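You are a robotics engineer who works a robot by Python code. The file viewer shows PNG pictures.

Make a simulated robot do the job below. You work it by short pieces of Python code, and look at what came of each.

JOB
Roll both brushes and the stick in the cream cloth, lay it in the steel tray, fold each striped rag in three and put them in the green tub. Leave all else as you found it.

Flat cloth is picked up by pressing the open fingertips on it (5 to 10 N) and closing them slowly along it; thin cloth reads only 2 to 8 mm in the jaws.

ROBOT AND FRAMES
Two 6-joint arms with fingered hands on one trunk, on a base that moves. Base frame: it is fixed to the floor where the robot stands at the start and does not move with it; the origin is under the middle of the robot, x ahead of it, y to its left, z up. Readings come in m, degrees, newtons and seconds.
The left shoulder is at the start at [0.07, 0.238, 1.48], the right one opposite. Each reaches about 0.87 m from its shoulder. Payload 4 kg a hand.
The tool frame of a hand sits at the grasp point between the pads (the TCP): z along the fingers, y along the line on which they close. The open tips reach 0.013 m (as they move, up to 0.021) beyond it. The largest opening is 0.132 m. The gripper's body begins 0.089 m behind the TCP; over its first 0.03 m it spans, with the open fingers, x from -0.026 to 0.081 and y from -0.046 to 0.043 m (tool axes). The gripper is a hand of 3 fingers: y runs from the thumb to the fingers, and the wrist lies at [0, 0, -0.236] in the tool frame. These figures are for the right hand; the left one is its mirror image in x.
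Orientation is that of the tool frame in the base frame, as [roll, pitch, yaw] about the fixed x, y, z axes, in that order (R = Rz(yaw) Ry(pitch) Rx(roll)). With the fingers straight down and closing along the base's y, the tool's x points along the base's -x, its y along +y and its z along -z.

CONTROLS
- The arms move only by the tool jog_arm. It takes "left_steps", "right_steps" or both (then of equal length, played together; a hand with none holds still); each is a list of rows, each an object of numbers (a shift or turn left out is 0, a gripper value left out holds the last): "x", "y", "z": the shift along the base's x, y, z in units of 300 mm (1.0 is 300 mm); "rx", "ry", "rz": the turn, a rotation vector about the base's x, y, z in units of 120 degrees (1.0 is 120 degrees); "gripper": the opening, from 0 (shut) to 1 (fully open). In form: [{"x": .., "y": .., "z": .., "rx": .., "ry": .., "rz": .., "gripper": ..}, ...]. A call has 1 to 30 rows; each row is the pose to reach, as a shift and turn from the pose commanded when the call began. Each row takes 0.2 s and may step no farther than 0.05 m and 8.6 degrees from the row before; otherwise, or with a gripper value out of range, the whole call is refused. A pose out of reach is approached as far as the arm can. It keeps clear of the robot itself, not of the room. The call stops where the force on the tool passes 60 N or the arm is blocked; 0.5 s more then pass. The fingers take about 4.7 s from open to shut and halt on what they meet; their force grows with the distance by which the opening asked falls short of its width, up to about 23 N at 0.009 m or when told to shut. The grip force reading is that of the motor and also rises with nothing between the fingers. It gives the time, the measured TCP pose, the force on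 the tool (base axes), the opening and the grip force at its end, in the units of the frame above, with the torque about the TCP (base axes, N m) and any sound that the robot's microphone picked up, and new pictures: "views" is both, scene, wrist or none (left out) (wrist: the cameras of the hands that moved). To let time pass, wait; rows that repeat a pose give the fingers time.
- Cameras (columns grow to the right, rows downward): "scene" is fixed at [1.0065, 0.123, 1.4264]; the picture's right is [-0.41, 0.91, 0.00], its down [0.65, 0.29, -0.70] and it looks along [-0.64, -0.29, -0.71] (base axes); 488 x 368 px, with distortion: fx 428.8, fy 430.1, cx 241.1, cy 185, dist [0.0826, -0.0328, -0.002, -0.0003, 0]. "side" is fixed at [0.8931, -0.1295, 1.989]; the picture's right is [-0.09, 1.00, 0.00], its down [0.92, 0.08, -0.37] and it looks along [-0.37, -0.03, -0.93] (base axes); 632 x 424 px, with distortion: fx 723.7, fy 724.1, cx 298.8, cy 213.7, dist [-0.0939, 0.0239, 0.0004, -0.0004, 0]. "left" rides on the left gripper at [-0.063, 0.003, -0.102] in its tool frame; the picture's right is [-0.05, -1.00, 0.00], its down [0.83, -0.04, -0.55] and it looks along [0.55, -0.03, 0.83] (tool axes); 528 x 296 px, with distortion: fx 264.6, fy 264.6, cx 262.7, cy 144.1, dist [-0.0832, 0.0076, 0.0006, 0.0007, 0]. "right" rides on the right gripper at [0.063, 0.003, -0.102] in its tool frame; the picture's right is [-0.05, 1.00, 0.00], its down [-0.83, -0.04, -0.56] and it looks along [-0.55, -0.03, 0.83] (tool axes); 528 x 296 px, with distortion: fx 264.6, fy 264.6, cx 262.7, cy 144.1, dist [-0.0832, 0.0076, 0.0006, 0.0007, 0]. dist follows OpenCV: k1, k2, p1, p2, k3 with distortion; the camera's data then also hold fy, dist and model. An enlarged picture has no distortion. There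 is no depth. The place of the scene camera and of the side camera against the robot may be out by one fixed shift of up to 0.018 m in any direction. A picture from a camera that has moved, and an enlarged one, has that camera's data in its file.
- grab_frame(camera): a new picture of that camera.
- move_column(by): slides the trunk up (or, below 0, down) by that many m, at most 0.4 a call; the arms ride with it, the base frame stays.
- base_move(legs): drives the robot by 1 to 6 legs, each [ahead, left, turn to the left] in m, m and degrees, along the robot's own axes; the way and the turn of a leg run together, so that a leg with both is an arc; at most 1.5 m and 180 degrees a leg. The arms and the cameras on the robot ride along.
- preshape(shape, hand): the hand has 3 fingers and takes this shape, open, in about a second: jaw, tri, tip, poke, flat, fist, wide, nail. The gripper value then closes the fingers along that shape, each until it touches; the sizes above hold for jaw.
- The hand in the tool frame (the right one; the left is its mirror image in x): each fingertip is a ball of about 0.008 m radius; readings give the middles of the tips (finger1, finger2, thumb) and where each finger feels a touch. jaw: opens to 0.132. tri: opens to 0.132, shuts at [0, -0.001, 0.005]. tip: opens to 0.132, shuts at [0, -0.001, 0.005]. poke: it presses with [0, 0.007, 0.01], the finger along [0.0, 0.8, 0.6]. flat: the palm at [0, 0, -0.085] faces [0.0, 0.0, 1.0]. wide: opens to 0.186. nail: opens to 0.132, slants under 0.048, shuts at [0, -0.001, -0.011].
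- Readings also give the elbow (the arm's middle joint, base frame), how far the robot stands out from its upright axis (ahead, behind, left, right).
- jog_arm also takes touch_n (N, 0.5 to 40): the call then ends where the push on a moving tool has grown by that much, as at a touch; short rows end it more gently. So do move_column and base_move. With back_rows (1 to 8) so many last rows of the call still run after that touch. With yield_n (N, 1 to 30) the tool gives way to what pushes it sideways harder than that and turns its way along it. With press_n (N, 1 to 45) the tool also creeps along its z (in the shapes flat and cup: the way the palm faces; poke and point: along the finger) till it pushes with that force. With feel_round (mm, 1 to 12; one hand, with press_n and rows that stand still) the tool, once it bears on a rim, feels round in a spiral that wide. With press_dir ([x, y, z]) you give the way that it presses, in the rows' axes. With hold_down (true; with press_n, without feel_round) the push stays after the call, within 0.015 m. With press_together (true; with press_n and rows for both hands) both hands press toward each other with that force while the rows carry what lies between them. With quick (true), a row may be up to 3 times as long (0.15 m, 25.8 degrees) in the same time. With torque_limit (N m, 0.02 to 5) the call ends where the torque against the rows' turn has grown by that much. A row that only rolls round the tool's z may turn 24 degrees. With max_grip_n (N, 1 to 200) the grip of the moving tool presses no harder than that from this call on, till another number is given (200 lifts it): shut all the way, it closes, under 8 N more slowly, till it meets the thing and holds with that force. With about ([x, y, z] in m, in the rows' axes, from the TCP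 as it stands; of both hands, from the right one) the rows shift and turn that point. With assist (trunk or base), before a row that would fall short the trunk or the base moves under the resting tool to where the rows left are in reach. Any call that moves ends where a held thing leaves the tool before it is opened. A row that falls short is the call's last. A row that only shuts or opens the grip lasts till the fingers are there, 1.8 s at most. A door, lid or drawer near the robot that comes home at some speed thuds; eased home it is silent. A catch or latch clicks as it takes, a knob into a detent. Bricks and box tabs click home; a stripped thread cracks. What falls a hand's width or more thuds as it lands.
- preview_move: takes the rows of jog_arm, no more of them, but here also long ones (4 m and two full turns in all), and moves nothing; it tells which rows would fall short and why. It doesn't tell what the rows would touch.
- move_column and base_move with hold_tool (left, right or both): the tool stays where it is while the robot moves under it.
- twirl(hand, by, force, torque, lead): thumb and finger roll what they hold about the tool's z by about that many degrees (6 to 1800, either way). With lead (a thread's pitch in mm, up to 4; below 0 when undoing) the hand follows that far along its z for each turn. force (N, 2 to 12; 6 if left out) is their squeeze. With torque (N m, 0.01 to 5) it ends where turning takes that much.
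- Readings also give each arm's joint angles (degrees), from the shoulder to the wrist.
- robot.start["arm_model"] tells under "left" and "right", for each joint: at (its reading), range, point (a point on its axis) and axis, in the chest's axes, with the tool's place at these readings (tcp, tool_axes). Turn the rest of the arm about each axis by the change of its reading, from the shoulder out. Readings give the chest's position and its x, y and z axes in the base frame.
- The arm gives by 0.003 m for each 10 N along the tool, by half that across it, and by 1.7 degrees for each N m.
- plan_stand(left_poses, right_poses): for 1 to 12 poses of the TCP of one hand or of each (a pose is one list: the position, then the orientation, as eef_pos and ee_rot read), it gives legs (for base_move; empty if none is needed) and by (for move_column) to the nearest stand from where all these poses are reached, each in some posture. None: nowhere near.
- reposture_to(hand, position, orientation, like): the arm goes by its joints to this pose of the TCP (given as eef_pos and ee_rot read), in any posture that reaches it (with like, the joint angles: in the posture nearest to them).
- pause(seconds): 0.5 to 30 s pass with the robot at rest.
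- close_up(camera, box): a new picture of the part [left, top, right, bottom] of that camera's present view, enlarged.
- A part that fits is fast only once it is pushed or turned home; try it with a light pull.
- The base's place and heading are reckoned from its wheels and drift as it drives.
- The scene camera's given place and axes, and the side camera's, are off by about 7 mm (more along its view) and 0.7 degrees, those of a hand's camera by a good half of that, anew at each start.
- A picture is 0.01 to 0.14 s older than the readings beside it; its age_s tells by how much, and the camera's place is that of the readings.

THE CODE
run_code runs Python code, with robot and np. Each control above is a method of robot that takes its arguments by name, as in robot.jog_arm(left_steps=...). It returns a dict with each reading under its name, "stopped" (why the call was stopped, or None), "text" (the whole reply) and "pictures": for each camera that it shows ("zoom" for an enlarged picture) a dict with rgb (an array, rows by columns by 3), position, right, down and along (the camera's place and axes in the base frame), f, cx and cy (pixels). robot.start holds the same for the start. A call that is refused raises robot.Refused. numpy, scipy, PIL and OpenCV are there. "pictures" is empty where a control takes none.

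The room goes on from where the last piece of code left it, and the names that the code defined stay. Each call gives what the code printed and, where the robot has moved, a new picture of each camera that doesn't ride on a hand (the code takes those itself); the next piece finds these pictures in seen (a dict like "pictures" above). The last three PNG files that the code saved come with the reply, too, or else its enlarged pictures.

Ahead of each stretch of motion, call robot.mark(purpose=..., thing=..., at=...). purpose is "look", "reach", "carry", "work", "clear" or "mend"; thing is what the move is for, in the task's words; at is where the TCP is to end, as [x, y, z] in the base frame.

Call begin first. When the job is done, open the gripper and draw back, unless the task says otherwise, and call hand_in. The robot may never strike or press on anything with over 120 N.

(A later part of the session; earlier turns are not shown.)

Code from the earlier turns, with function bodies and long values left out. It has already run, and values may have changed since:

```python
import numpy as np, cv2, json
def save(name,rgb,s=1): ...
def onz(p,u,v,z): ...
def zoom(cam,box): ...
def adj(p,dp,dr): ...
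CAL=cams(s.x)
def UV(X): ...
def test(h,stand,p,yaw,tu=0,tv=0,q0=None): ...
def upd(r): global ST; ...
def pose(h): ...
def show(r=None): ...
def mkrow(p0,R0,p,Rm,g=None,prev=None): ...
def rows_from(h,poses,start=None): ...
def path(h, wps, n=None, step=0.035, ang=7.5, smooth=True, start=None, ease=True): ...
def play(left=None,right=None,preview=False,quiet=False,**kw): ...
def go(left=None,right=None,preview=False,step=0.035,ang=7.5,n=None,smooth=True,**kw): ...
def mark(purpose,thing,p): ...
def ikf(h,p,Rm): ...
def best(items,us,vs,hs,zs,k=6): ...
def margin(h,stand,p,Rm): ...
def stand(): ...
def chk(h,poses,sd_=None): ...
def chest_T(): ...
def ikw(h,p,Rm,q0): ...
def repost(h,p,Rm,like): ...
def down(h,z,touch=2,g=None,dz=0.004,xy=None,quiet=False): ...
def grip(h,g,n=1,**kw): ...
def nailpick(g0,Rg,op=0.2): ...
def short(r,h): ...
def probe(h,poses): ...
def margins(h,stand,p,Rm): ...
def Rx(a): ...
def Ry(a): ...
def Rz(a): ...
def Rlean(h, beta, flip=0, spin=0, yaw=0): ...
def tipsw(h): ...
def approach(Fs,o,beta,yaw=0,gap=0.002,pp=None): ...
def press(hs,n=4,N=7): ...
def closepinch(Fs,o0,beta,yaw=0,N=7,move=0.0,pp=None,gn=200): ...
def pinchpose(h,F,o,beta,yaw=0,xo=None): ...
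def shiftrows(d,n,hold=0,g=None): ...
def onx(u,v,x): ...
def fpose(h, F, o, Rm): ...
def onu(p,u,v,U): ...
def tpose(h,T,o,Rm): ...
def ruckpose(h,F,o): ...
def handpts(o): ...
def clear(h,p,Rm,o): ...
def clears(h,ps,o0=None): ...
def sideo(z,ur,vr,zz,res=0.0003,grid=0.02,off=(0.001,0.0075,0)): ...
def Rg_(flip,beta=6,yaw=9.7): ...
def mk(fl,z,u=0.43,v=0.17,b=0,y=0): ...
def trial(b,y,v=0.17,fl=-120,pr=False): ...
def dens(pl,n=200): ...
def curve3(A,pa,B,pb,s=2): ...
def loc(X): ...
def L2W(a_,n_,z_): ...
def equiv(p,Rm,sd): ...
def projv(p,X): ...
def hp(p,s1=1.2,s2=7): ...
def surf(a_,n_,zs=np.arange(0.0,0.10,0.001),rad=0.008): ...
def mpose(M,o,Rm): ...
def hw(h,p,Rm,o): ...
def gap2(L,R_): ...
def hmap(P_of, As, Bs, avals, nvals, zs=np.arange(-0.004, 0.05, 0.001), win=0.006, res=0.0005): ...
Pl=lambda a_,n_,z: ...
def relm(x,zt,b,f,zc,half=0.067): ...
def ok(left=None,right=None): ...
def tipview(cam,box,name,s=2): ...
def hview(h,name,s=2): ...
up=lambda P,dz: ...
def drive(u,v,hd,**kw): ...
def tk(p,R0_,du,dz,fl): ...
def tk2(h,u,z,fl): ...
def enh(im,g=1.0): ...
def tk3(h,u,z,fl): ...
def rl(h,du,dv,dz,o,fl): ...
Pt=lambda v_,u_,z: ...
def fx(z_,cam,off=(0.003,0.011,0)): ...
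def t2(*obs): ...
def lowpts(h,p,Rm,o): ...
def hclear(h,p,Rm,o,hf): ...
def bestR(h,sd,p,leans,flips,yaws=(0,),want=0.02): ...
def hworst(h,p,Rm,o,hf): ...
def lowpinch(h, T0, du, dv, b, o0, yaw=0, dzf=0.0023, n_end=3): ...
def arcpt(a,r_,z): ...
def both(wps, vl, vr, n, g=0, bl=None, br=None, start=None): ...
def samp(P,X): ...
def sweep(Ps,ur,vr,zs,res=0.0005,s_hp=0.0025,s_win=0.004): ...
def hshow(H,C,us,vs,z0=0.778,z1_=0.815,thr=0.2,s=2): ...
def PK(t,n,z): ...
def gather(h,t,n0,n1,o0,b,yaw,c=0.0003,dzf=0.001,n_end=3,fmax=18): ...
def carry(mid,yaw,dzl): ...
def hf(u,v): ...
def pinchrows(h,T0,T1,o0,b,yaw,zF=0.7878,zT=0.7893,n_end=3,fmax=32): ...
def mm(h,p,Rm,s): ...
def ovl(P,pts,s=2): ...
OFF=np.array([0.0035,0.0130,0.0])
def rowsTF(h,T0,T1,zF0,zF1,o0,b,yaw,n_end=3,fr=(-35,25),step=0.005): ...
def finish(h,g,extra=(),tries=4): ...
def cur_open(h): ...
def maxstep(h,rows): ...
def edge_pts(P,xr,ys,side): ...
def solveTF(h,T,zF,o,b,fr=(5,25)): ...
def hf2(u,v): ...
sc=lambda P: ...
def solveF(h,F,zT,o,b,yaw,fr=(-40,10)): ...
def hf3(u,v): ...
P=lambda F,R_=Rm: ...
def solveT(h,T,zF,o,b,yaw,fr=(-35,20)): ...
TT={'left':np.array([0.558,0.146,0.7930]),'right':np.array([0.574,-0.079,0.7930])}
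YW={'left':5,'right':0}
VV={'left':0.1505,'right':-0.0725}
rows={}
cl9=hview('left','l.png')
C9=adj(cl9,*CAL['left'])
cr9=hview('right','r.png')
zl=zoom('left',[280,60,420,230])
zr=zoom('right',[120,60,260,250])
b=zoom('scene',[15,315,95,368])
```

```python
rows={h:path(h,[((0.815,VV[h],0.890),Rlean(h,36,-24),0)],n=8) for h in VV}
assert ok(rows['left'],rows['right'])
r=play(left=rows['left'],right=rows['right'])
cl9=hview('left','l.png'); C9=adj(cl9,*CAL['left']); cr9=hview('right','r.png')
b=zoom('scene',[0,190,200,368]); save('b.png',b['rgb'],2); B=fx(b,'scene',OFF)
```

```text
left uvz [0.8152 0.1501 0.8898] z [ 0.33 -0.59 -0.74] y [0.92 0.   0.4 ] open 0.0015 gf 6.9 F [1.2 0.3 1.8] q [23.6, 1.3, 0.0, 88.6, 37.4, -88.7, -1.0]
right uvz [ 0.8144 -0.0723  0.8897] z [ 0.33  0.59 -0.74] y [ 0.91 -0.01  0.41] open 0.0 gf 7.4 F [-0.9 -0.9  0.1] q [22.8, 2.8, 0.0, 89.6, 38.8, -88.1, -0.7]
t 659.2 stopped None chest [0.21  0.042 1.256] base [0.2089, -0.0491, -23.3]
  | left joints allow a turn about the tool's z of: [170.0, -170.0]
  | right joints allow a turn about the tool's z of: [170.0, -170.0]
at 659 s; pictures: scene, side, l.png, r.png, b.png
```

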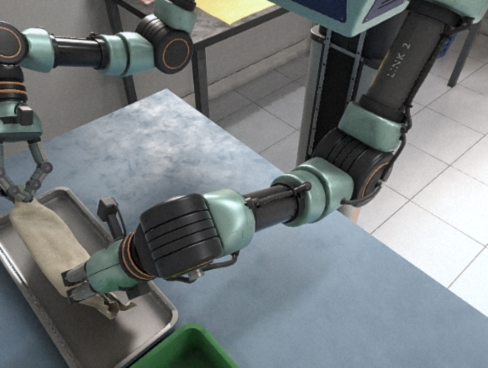

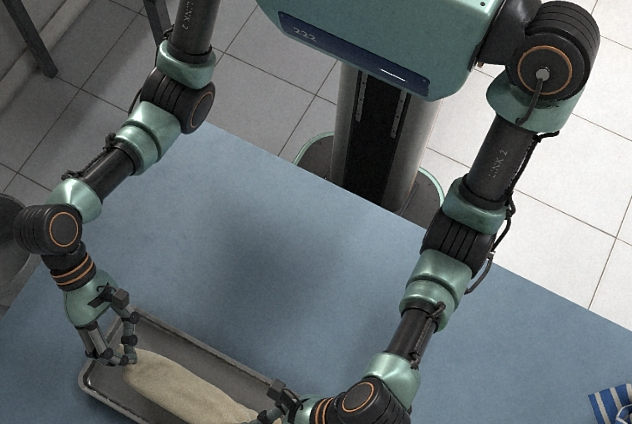

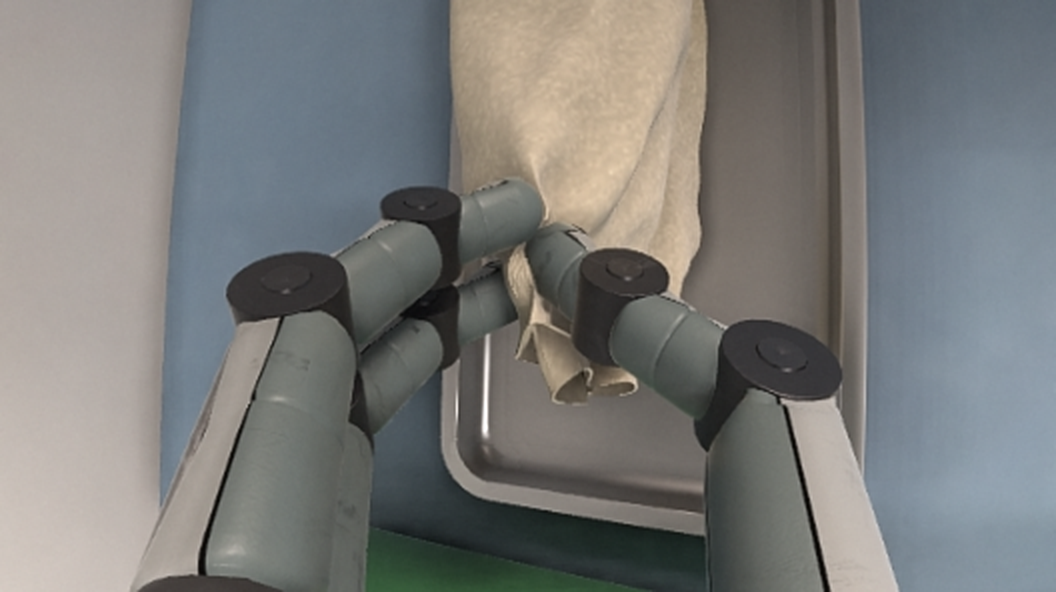

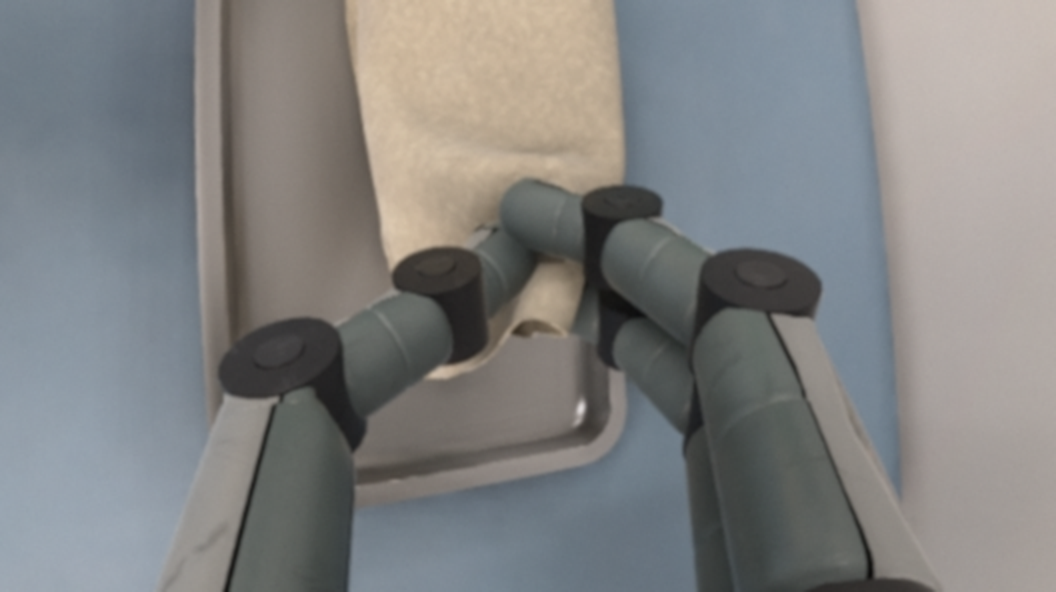

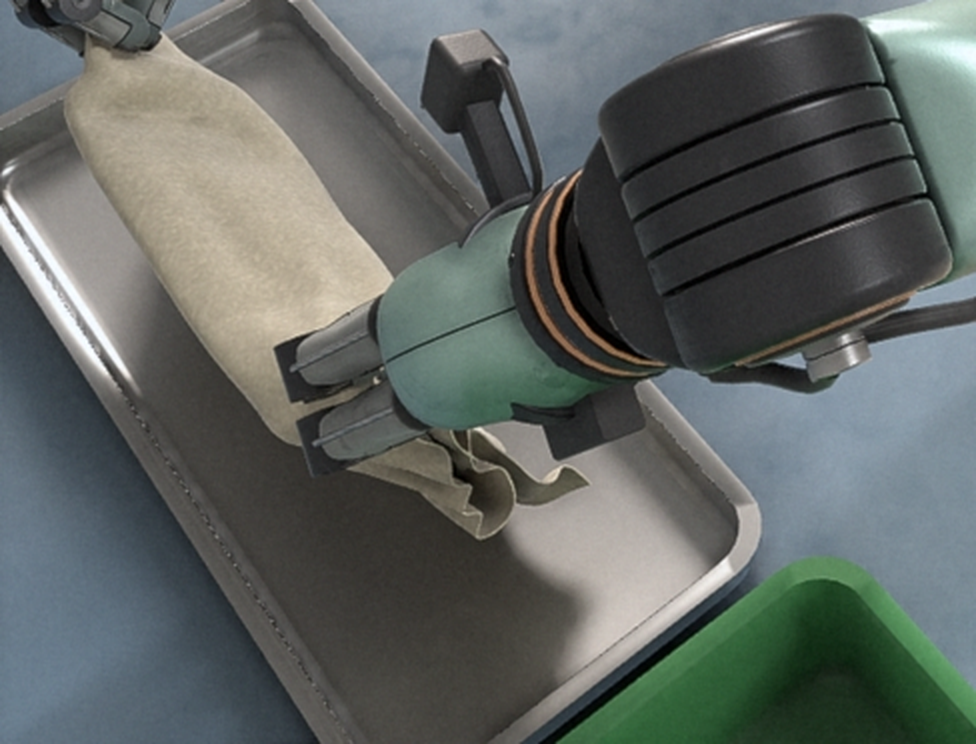

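```python
import inspect
show()
print(stand())
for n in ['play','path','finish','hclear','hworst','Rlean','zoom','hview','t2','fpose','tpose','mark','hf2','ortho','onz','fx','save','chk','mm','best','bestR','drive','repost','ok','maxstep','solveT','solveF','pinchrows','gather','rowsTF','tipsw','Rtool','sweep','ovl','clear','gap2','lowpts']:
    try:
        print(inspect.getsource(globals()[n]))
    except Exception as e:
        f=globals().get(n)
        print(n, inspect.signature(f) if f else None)
```

```text
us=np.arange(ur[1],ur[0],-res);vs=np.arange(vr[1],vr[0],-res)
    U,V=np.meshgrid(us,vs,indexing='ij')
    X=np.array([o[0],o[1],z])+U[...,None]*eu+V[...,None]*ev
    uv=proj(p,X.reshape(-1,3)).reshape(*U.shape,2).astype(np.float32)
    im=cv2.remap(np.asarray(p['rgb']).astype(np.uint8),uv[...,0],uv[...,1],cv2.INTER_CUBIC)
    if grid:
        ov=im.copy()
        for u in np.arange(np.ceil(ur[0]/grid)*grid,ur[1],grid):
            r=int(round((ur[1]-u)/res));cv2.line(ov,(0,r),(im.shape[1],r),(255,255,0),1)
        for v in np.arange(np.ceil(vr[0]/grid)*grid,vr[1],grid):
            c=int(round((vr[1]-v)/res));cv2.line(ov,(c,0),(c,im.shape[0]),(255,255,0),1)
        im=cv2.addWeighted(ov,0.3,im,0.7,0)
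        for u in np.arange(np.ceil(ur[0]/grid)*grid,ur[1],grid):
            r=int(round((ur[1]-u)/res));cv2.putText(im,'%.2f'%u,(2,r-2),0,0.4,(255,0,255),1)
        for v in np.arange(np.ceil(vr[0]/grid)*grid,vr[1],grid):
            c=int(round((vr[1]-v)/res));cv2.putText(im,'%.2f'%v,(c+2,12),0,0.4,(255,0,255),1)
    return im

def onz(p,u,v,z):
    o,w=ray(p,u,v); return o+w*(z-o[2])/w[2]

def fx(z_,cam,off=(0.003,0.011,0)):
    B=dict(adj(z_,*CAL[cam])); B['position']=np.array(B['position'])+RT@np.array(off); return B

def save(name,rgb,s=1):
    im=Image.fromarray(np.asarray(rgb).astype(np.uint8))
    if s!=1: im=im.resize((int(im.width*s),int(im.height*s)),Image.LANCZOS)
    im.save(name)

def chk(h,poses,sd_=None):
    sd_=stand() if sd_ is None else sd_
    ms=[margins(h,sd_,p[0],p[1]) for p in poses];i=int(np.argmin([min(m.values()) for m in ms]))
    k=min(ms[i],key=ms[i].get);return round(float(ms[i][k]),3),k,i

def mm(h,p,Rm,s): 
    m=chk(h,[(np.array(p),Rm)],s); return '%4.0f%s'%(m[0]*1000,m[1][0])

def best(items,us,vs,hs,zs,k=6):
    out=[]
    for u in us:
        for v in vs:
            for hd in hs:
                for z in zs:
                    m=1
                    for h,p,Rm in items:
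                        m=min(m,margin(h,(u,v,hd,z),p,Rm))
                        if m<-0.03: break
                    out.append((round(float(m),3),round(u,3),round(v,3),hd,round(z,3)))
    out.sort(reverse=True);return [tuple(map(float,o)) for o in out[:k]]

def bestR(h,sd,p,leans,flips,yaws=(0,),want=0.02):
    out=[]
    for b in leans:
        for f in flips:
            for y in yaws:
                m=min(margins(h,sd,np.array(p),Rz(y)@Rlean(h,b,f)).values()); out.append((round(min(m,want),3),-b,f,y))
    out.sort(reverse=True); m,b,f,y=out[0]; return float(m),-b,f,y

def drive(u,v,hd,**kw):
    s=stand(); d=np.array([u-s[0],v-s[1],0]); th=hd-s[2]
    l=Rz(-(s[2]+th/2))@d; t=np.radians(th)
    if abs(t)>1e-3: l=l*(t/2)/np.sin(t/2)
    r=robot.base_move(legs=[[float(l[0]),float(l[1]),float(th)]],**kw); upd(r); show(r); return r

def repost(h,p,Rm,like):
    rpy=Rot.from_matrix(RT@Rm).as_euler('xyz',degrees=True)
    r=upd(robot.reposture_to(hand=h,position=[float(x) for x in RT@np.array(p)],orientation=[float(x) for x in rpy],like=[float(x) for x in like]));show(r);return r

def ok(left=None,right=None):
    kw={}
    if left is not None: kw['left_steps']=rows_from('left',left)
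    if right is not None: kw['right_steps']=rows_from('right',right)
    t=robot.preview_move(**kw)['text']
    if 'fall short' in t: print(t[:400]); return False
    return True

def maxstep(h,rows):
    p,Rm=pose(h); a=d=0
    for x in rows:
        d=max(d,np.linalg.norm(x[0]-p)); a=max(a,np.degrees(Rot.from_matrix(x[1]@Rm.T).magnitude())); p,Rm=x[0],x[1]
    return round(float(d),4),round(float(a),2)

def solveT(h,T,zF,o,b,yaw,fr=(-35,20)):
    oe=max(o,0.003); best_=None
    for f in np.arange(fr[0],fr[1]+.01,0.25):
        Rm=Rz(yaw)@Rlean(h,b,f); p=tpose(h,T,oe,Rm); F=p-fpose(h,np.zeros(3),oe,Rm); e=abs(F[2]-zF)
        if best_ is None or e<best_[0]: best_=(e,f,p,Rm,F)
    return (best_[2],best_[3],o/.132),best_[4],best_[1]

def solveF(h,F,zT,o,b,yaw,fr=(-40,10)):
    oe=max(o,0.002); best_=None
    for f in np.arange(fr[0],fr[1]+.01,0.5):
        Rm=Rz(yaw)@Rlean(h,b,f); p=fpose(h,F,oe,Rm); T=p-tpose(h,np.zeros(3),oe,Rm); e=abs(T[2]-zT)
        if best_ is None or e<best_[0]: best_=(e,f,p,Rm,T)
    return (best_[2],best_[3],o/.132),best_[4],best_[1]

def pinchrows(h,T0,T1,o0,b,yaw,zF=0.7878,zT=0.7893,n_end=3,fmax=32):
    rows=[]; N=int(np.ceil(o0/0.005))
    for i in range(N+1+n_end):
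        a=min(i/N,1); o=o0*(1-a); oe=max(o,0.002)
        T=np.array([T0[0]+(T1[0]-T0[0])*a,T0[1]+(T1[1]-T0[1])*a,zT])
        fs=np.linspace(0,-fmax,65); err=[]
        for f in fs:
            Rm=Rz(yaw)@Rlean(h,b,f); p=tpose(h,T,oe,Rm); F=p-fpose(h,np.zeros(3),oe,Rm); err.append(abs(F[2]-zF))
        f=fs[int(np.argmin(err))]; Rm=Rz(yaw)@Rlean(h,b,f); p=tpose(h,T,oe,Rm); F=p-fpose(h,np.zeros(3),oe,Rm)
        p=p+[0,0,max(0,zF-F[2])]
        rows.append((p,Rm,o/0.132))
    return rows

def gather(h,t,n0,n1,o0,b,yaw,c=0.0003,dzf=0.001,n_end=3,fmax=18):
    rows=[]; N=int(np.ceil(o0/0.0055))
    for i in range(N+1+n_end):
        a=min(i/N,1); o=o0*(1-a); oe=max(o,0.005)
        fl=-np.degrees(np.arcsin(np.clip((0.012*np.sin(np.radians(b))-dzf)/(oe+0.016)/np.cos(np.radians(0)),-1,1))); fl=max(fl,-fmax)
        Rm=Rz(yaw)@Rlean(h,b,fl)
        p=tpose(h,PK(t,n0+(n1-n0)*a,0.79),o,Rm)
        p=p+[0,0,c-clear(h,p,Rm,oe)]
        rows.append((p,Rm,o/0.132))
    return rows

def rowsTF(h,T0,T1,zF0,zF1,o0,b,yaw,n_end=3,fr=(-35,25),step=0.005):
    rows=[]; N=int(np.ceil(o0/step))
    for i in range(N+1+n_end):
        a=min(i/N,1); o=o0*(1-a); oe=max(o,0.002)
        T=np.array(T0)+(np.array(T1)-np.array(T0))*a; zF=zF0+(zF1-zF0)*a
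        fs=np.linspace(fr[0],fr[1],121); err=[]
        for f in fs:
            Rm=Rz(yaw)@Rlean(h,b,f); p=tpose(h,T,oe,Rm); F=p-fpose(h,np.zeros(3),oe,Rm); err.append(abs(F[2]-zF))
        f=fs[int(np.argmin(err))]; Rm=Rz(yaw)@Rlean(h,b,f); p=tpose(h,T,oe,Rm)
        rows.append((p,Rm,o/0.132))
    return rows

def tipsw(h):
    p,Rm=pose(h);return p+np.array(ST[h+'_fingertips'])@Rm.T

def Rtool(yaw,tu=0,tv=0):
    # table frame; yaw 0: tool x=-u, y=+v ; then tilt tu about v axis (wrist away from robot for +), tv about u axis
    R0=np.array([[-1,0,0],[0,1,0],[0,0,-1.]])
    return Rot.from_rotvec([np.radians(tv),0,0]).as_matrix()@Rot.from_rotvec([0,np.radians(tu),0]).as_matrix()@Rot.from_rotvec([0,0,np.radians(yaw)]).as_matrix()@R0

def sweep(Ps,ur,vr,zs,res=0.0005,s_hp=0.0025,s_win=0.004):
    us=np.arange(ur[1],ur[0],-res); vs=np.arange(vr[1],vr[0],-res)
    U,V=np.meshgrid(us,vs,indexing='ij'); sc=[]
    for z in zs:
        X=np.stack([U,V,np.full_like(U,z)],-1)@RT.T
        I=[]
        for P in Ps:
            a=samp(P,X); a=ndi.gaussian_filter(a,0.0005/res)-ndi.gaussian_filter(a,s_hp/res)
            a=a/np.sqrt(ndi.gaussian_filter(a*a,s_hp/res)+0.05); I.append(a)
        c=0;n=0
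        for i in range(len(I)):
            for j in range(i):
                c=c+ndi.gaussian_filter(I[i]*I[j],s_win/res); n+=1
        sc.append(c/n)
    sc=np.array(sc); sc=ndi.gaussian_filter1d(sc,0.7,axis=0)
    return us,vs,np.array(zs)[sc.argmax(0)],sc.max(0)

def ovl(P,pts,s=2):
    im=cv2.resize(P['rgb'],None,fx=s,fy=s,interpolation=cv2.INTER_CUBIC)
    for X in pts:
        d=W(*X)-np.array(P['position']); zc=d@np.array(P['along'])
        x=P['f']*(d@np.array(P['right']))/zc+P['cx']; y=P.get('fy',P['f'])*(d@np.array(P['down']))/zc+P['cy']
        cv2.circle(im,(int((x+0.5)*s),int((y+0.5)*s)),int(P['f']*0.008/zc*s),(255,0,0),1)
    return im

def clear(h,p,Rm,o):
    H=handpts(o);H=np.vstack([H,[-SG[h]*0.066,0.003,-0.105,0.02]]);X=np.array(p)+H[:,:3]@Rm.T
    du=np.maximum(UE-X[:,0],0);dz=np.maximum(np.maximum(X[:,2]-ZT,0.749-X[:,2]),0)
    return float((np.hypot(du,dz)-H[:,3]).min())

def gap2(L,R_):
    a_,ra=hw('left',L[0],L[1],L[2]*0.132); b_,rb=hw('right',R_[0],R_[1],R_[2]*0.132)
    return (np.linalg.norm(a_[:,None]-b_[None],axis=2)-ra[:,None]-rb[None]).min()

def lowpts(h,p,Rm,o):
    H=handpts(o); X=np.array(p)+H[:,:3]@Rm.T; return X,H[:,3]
at 659 s; pictures: none, as the robot has not moved
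```

```python
show(); print(stand())
a=robot.grab_frame(camera='scene')['pictures']['scene']; b=robot.grab_frame(camera='side')['pictures']['side']
save('a.png',a['rgb'],2); save('b.png',b['rgb'],2)
l=robot.grab_frame(camera='left')['pictures']['left']; r=robot.grab_frame(camera='right')['pictures']['right']
save('c.png',np.vstack([l['rgb'],r['rgb']]),2)
```

```text
left uvz [0.8152 0.1501 0.8898] z [ 0.33 -0.59 -0.74] y [0.92 0.   0.4 ] open 0.0015 gf 6.9 F [1.2 0.3 1.8] q [23.6, 1.3, 0.0, 88.6, 37.4, -88.7, -1.0]
right uvz [ 0.8144 -0.0723  0.8897] z [ 0.33  0.59 -0.74] y [ 0.91 -0.01  0.41] open 0.0 gf 7.4 F [-0.9 -0.9  0.1] q [22.8, 2.8, 0.0, 89.6, 38.8, -88.1, -0.7]
t 659.2 stopped None chest [0.21  0.042 1.256] base [0.2089, -0.0491, -23.3]
(np.float64(0.21038679294045975), np.float64(0.0415365785330004), 0.1999999999999993, np.float64(1.2562))
at 659 s; pictures: a.png, b.png, c.png
```

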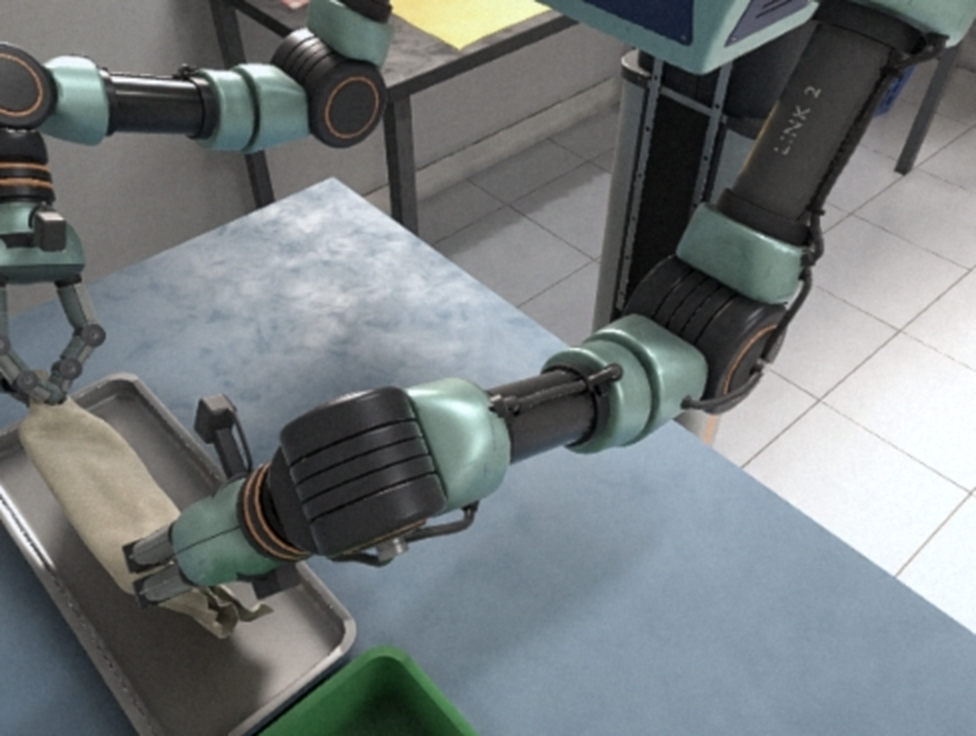

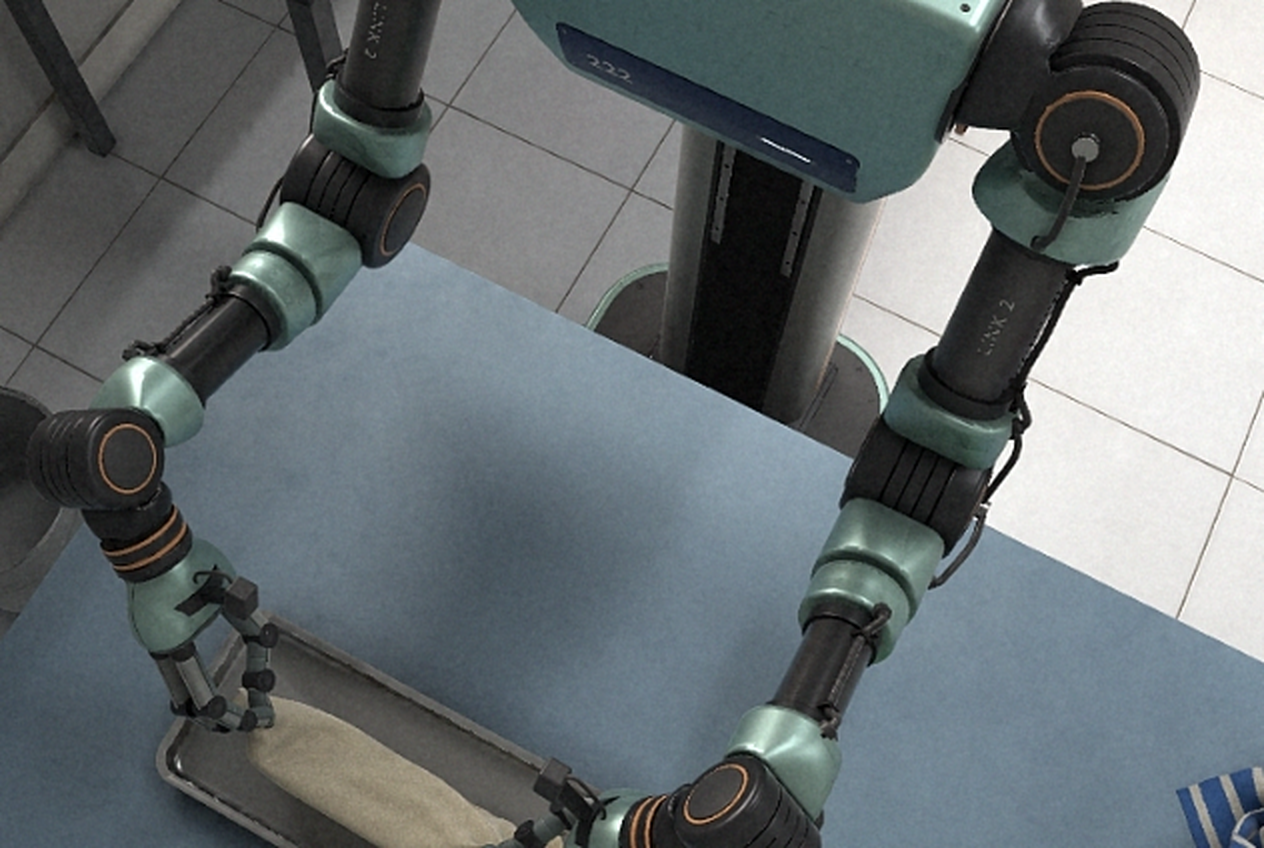

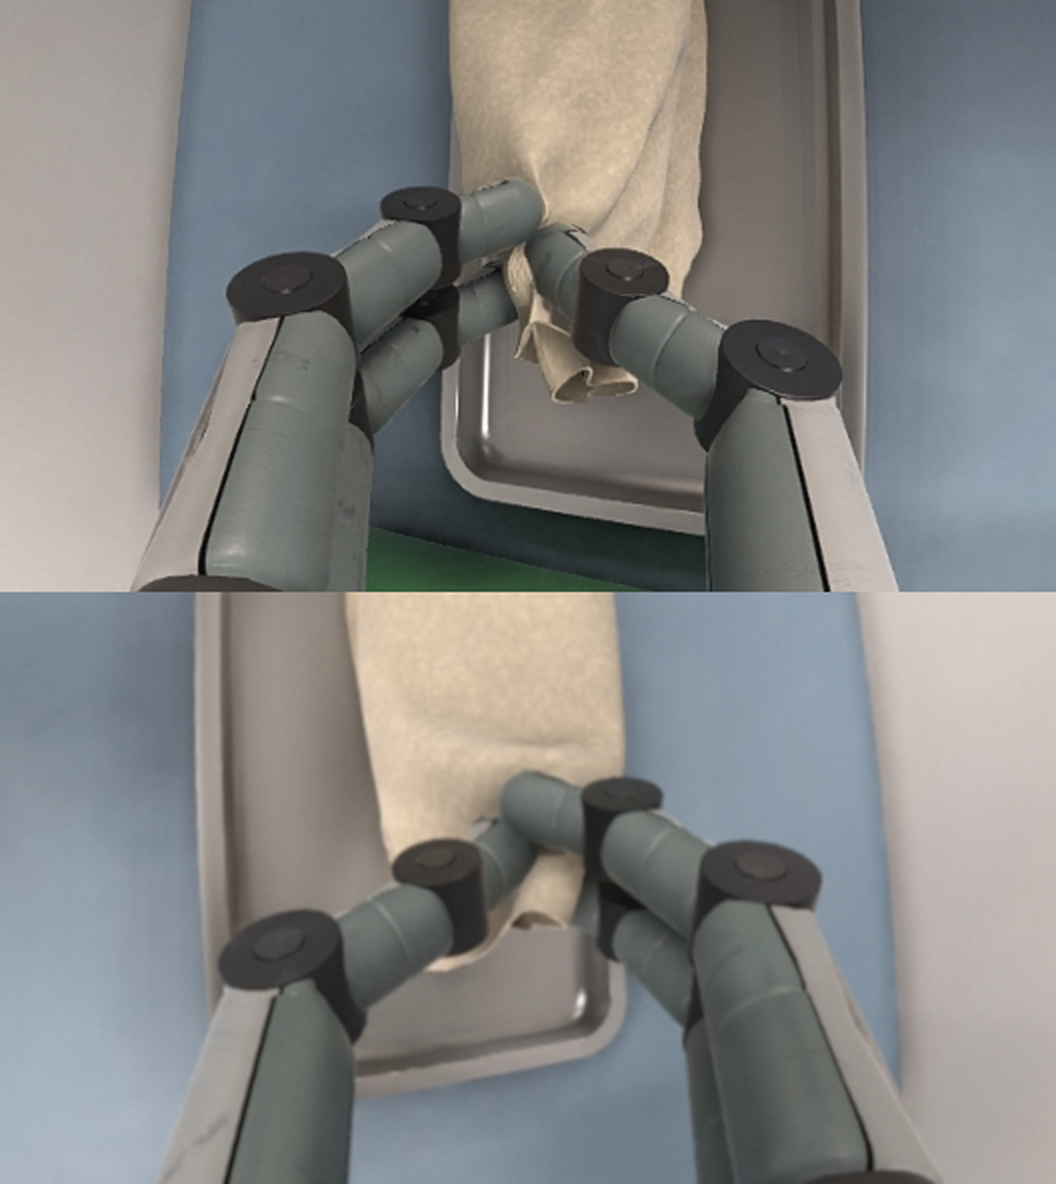

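```python
def both(wps,n=None,**kw):
    # wps: (u,z,lean,flip,g)
    L=[(np.array([u,VV['left'],z]),Rlean('left',b,f),g) for u,z,b,f,g in wps]
    R=[(np.array([u,VV['right'],z]),Rlean('right',b,f),g) for u,z,b,f,g in wps]
    return path('left',L,n,**kw),path('right',R,n,**kw)
L,R=both([(0.803,0.874,36,-24,0),(0.757,0.870,36,-24,0)],10)
print(chk('left',L),chk('right',R),maxstep('left',L))
for u,z,b,f in [(0.757,0.87,36,-24),(0.765,0.84,36,-20),(0.772,0.82,36,-12),(0.775,0.812,36,-8),(0.775,0.812,36,0),(0.78,0.812,36,-8)]:
    print(u,z,b,f,[ (hworst(h,np.array([u,VV[h],z]),Rlean(h,b,f),0.002,hf2),mm(h,[u,VV[h],z],Rlean(h,b,f),stand())) for h in VV])
if ok(L,R):
    mark('carry','cream cloth roll',[0.775,VV['left'],0.815])
    play(L,R)
    l=robot.grab_frame(camera='left')['pictures']['left']; r=robot.grab_frame(camera='right')['pictures']['right']
    save('c.png',np.vstack([l['rgb'],r['rgb']]),2)
    save('a.png',zoom('scene',[0,170,200,340])['rgb'],2)
```

```text
(0.072, 'abd', 6) (0.087, 'abd', 5) (0.0073, 0.13)
0.757 0.87 36 -24 [((62.9, 6, [0.728, 0.164, 0.877]), '  72a'), ((62.9, 6, [0.728, -0.086, 0.877]), '  89a')]
0.765 0.84 36 -20 [((40.5, 7, [0.73, 0.167, 0.852]), '  72a'), ((40.5, 7, [0.73, -0.089, 0.852]), '  87a')]
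0.772 0.82 36 -12 [((21.2, 30, [0.783, 0.157, 0.811]), '  77a'), ((21.2, 15, [0.783, -0.079, 0.811]), '  89a')]
0.775 0.812 36 -8 [((12.5, 30, [0.785, 0.157, 0.802]), '  82a'), ((12.5, 15, [0.785, -0.079, 0.802]), '  92w')]
0.775 0.812 36 0 [((11.1, 30, [0.784, 0.157, 0.801]), '  71f'), ((11.1, 15, [0.784, -0.079, 0.801]), '  72f')]
0.78 0.812 36 -8 [((12.5, 30, [0.79, 0.157, 0.802]), '  84a'), ((12.5, 15, [0.79, -0.079, 0.802]), '  90f')]
left uvz [0.7572 0.1501 0.8705] z [ 0.33 -0.58 -0.74] y [0.91 0.   0.41] open 0.0015 gf 6.7 F [1.1 0.2 1.9] q [12.5, 1.4, 0.0, 100.7, 37.1, -89.2, -0.5]
right uvz [ 0.7572 -0.073   0.8697] z [ 0.32  0.59 -0.74] y [0.92 0.   0.4 ] open 0.0 gf 6.9 F [-1.1 -0.6 -0.3] q [12.5, 3.4, 0.0, 100.6, 39.2, -89.0, 0.0]
t 661.7 stopped None chest [0.21  0.041 1.256] base [0.2089, -0.0491, -23.3]
  | left joints allow a turn about the tool's z of: [170.0, -170.0]
  | right joints allow a turn about the tool's z of: [170.0, -170.0]
at 662 s; pictures: scene, side, c.png, a.png
```

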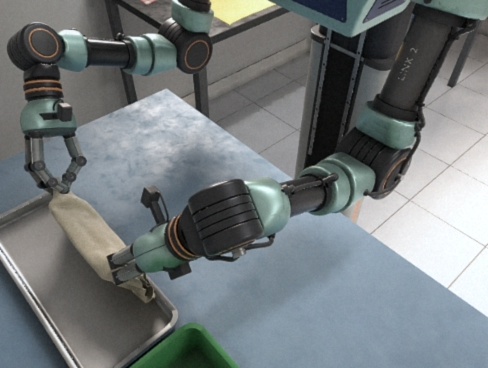

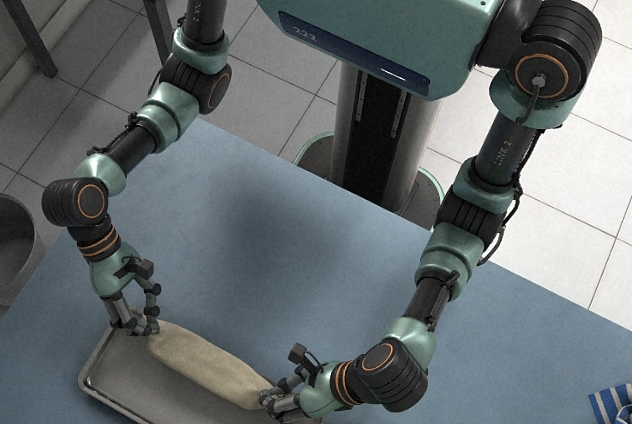

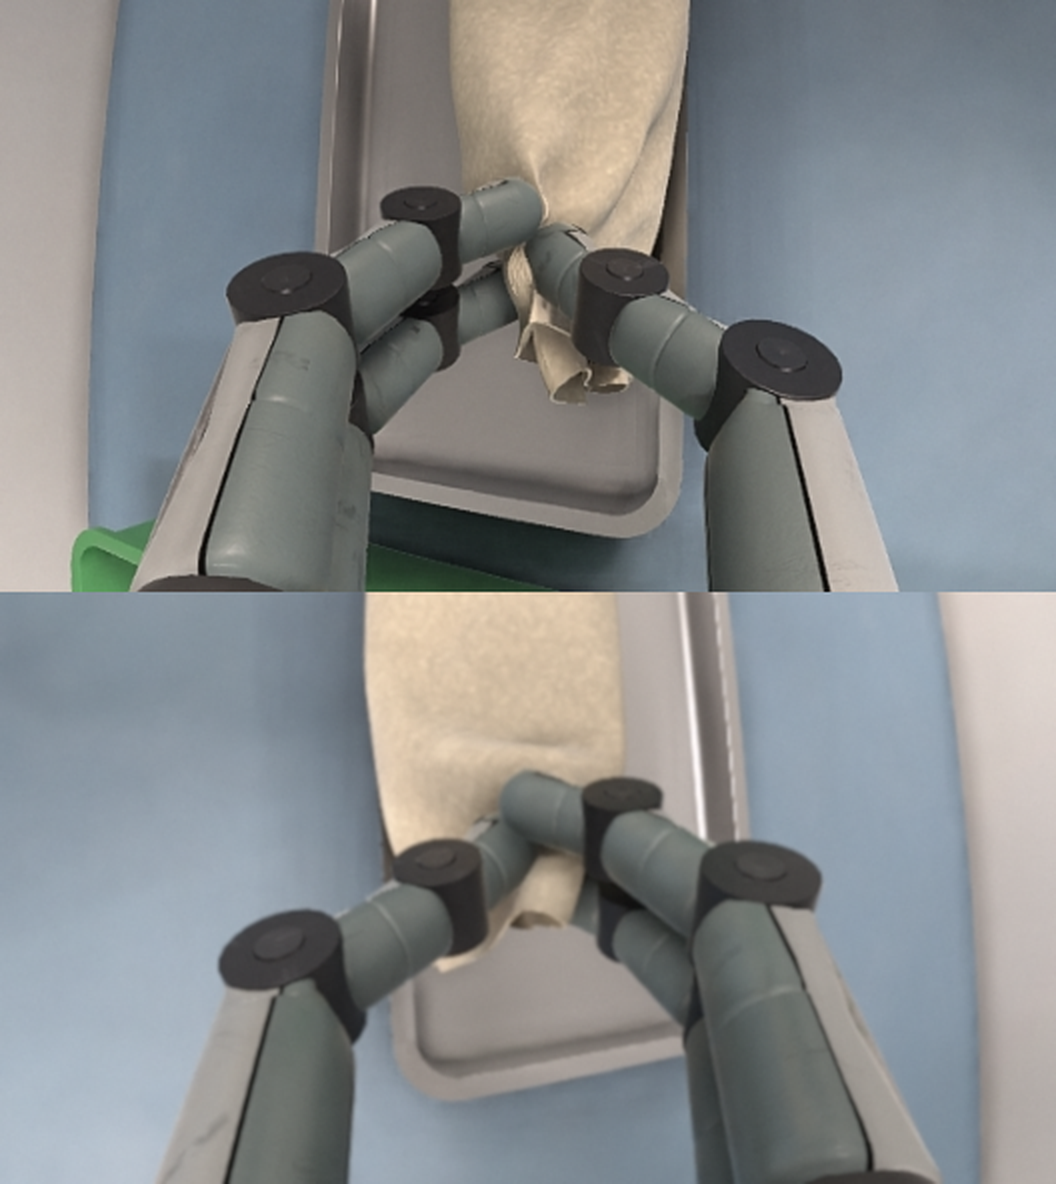

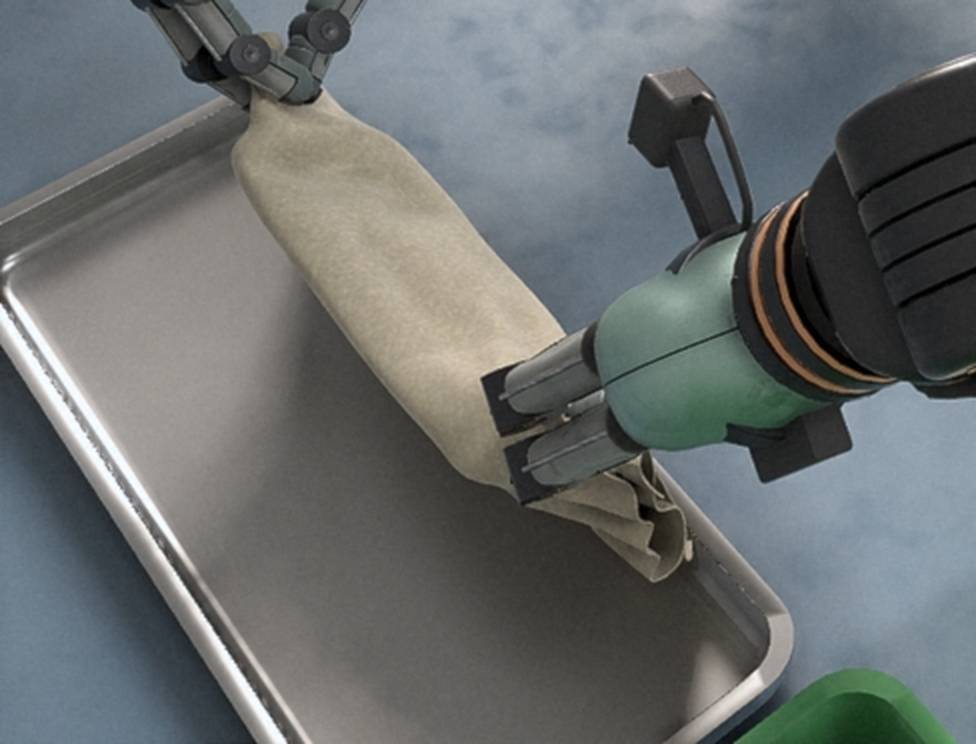

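```python
save('a.png',zoom('scene',[105,255,185,315])['rgb'],2)
save('b.png',zoom('left',[230,60,400,230])['rgb'],2)
save('c.png',zoom('right',[150,60,320,230])['rgb'],2)
```

```text
at 662 s; pictures: a.png, b.png, c.png
```

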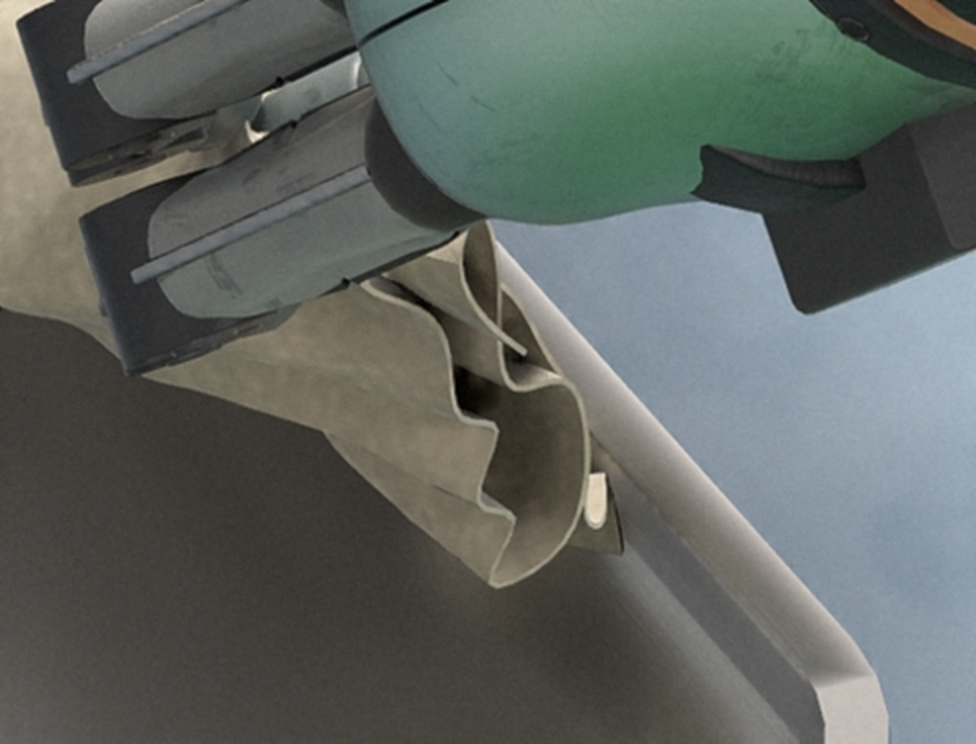

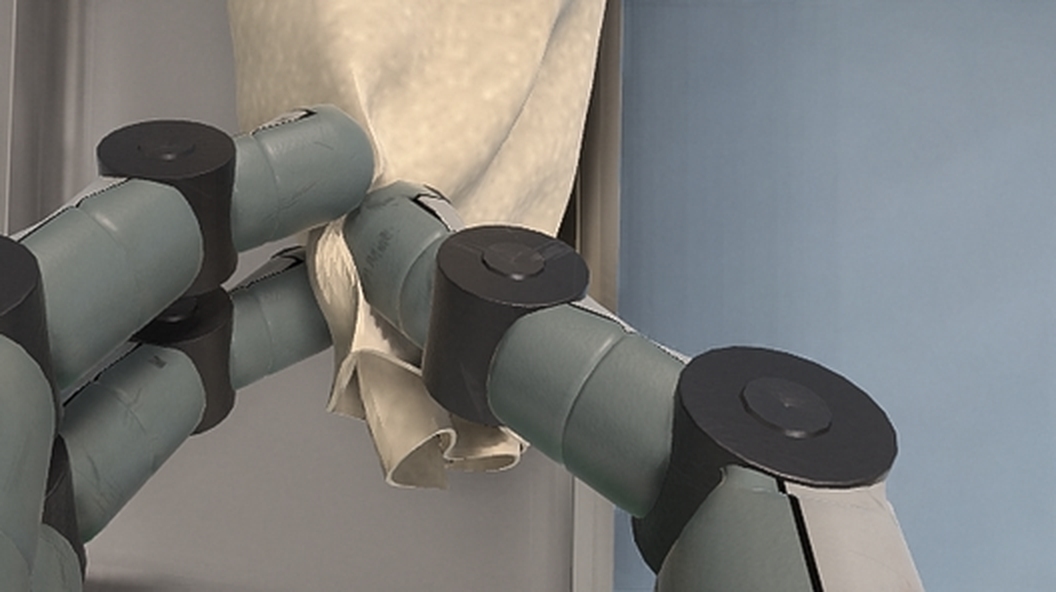

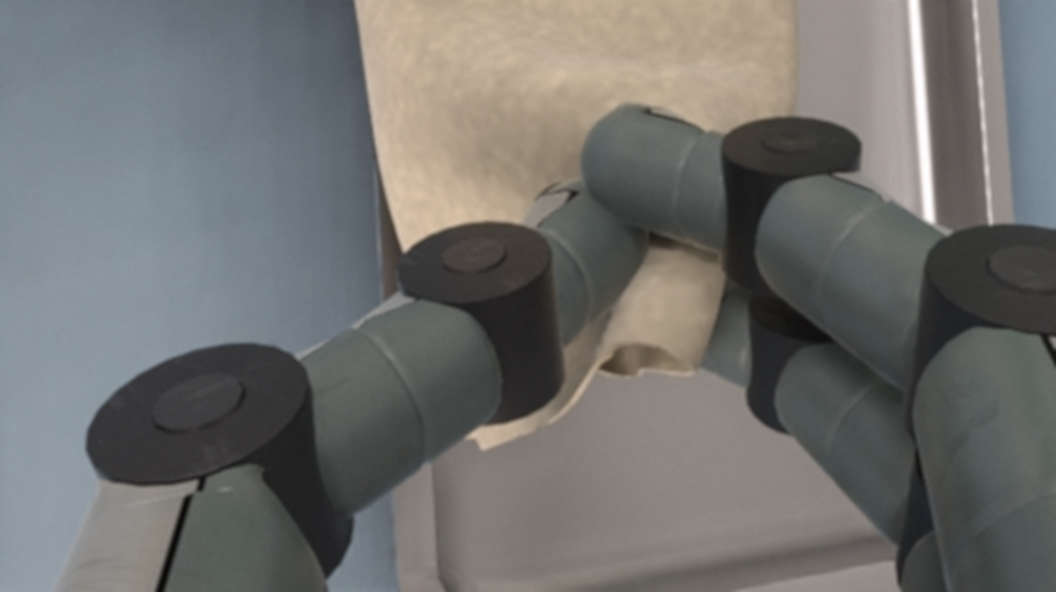

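```python
L,R=both([(0.757,0.853,36,-24,0),(0.767,0.835,36,-22,0)],10)
if ok(L,R):
    play(L,R)
    l=robot.grab_frame(camera='left')['pictures']['left']; r=robot.grab_frame(camera='right')['pictures']['right']
    save('c.png',np.vstack([l['rgb'],r['rgb']]),2)
    save('a.png',zoom('scene',[0,170,200,340])['rgb'],2)
    save('b.png',zoom('side',[110,290,330,424])['rgb'],2)
```

```text
left uvz [0.7665 0.1507 0.8356] z [ 0.3  -0.59 -0.75] y [ 0.93 -0.01  0.37] open 0.0015 gf 7.1 F [1.4 0.3 2.4] q [14.1, 1.7, 0.0, 92.5, 38.2, -85.9, -3.6]
right uvz [ 0.7669 -0.0719  0.8359] z [ 0.31  0.59 -0.75] y [0.92 0.   0.38] open 0.0 gf 7.0 F [-1.2 -0.7  0.2] q [13.2, 2.8, 0.0, 93.5, 38.8, -85.0, -3.2]
t 664.4 stopped None chest [0.21  0.042 1.256] base [0.2089, -0.0491, -23.3]
  | left joints allow a turn about the tool's z of: [160.0, -170.0]
  | right joints allow a turn about the tool's z of: [170.0, -170.0]
at 664 s; pictures: scene, side, c.png, a.png, b.png
```

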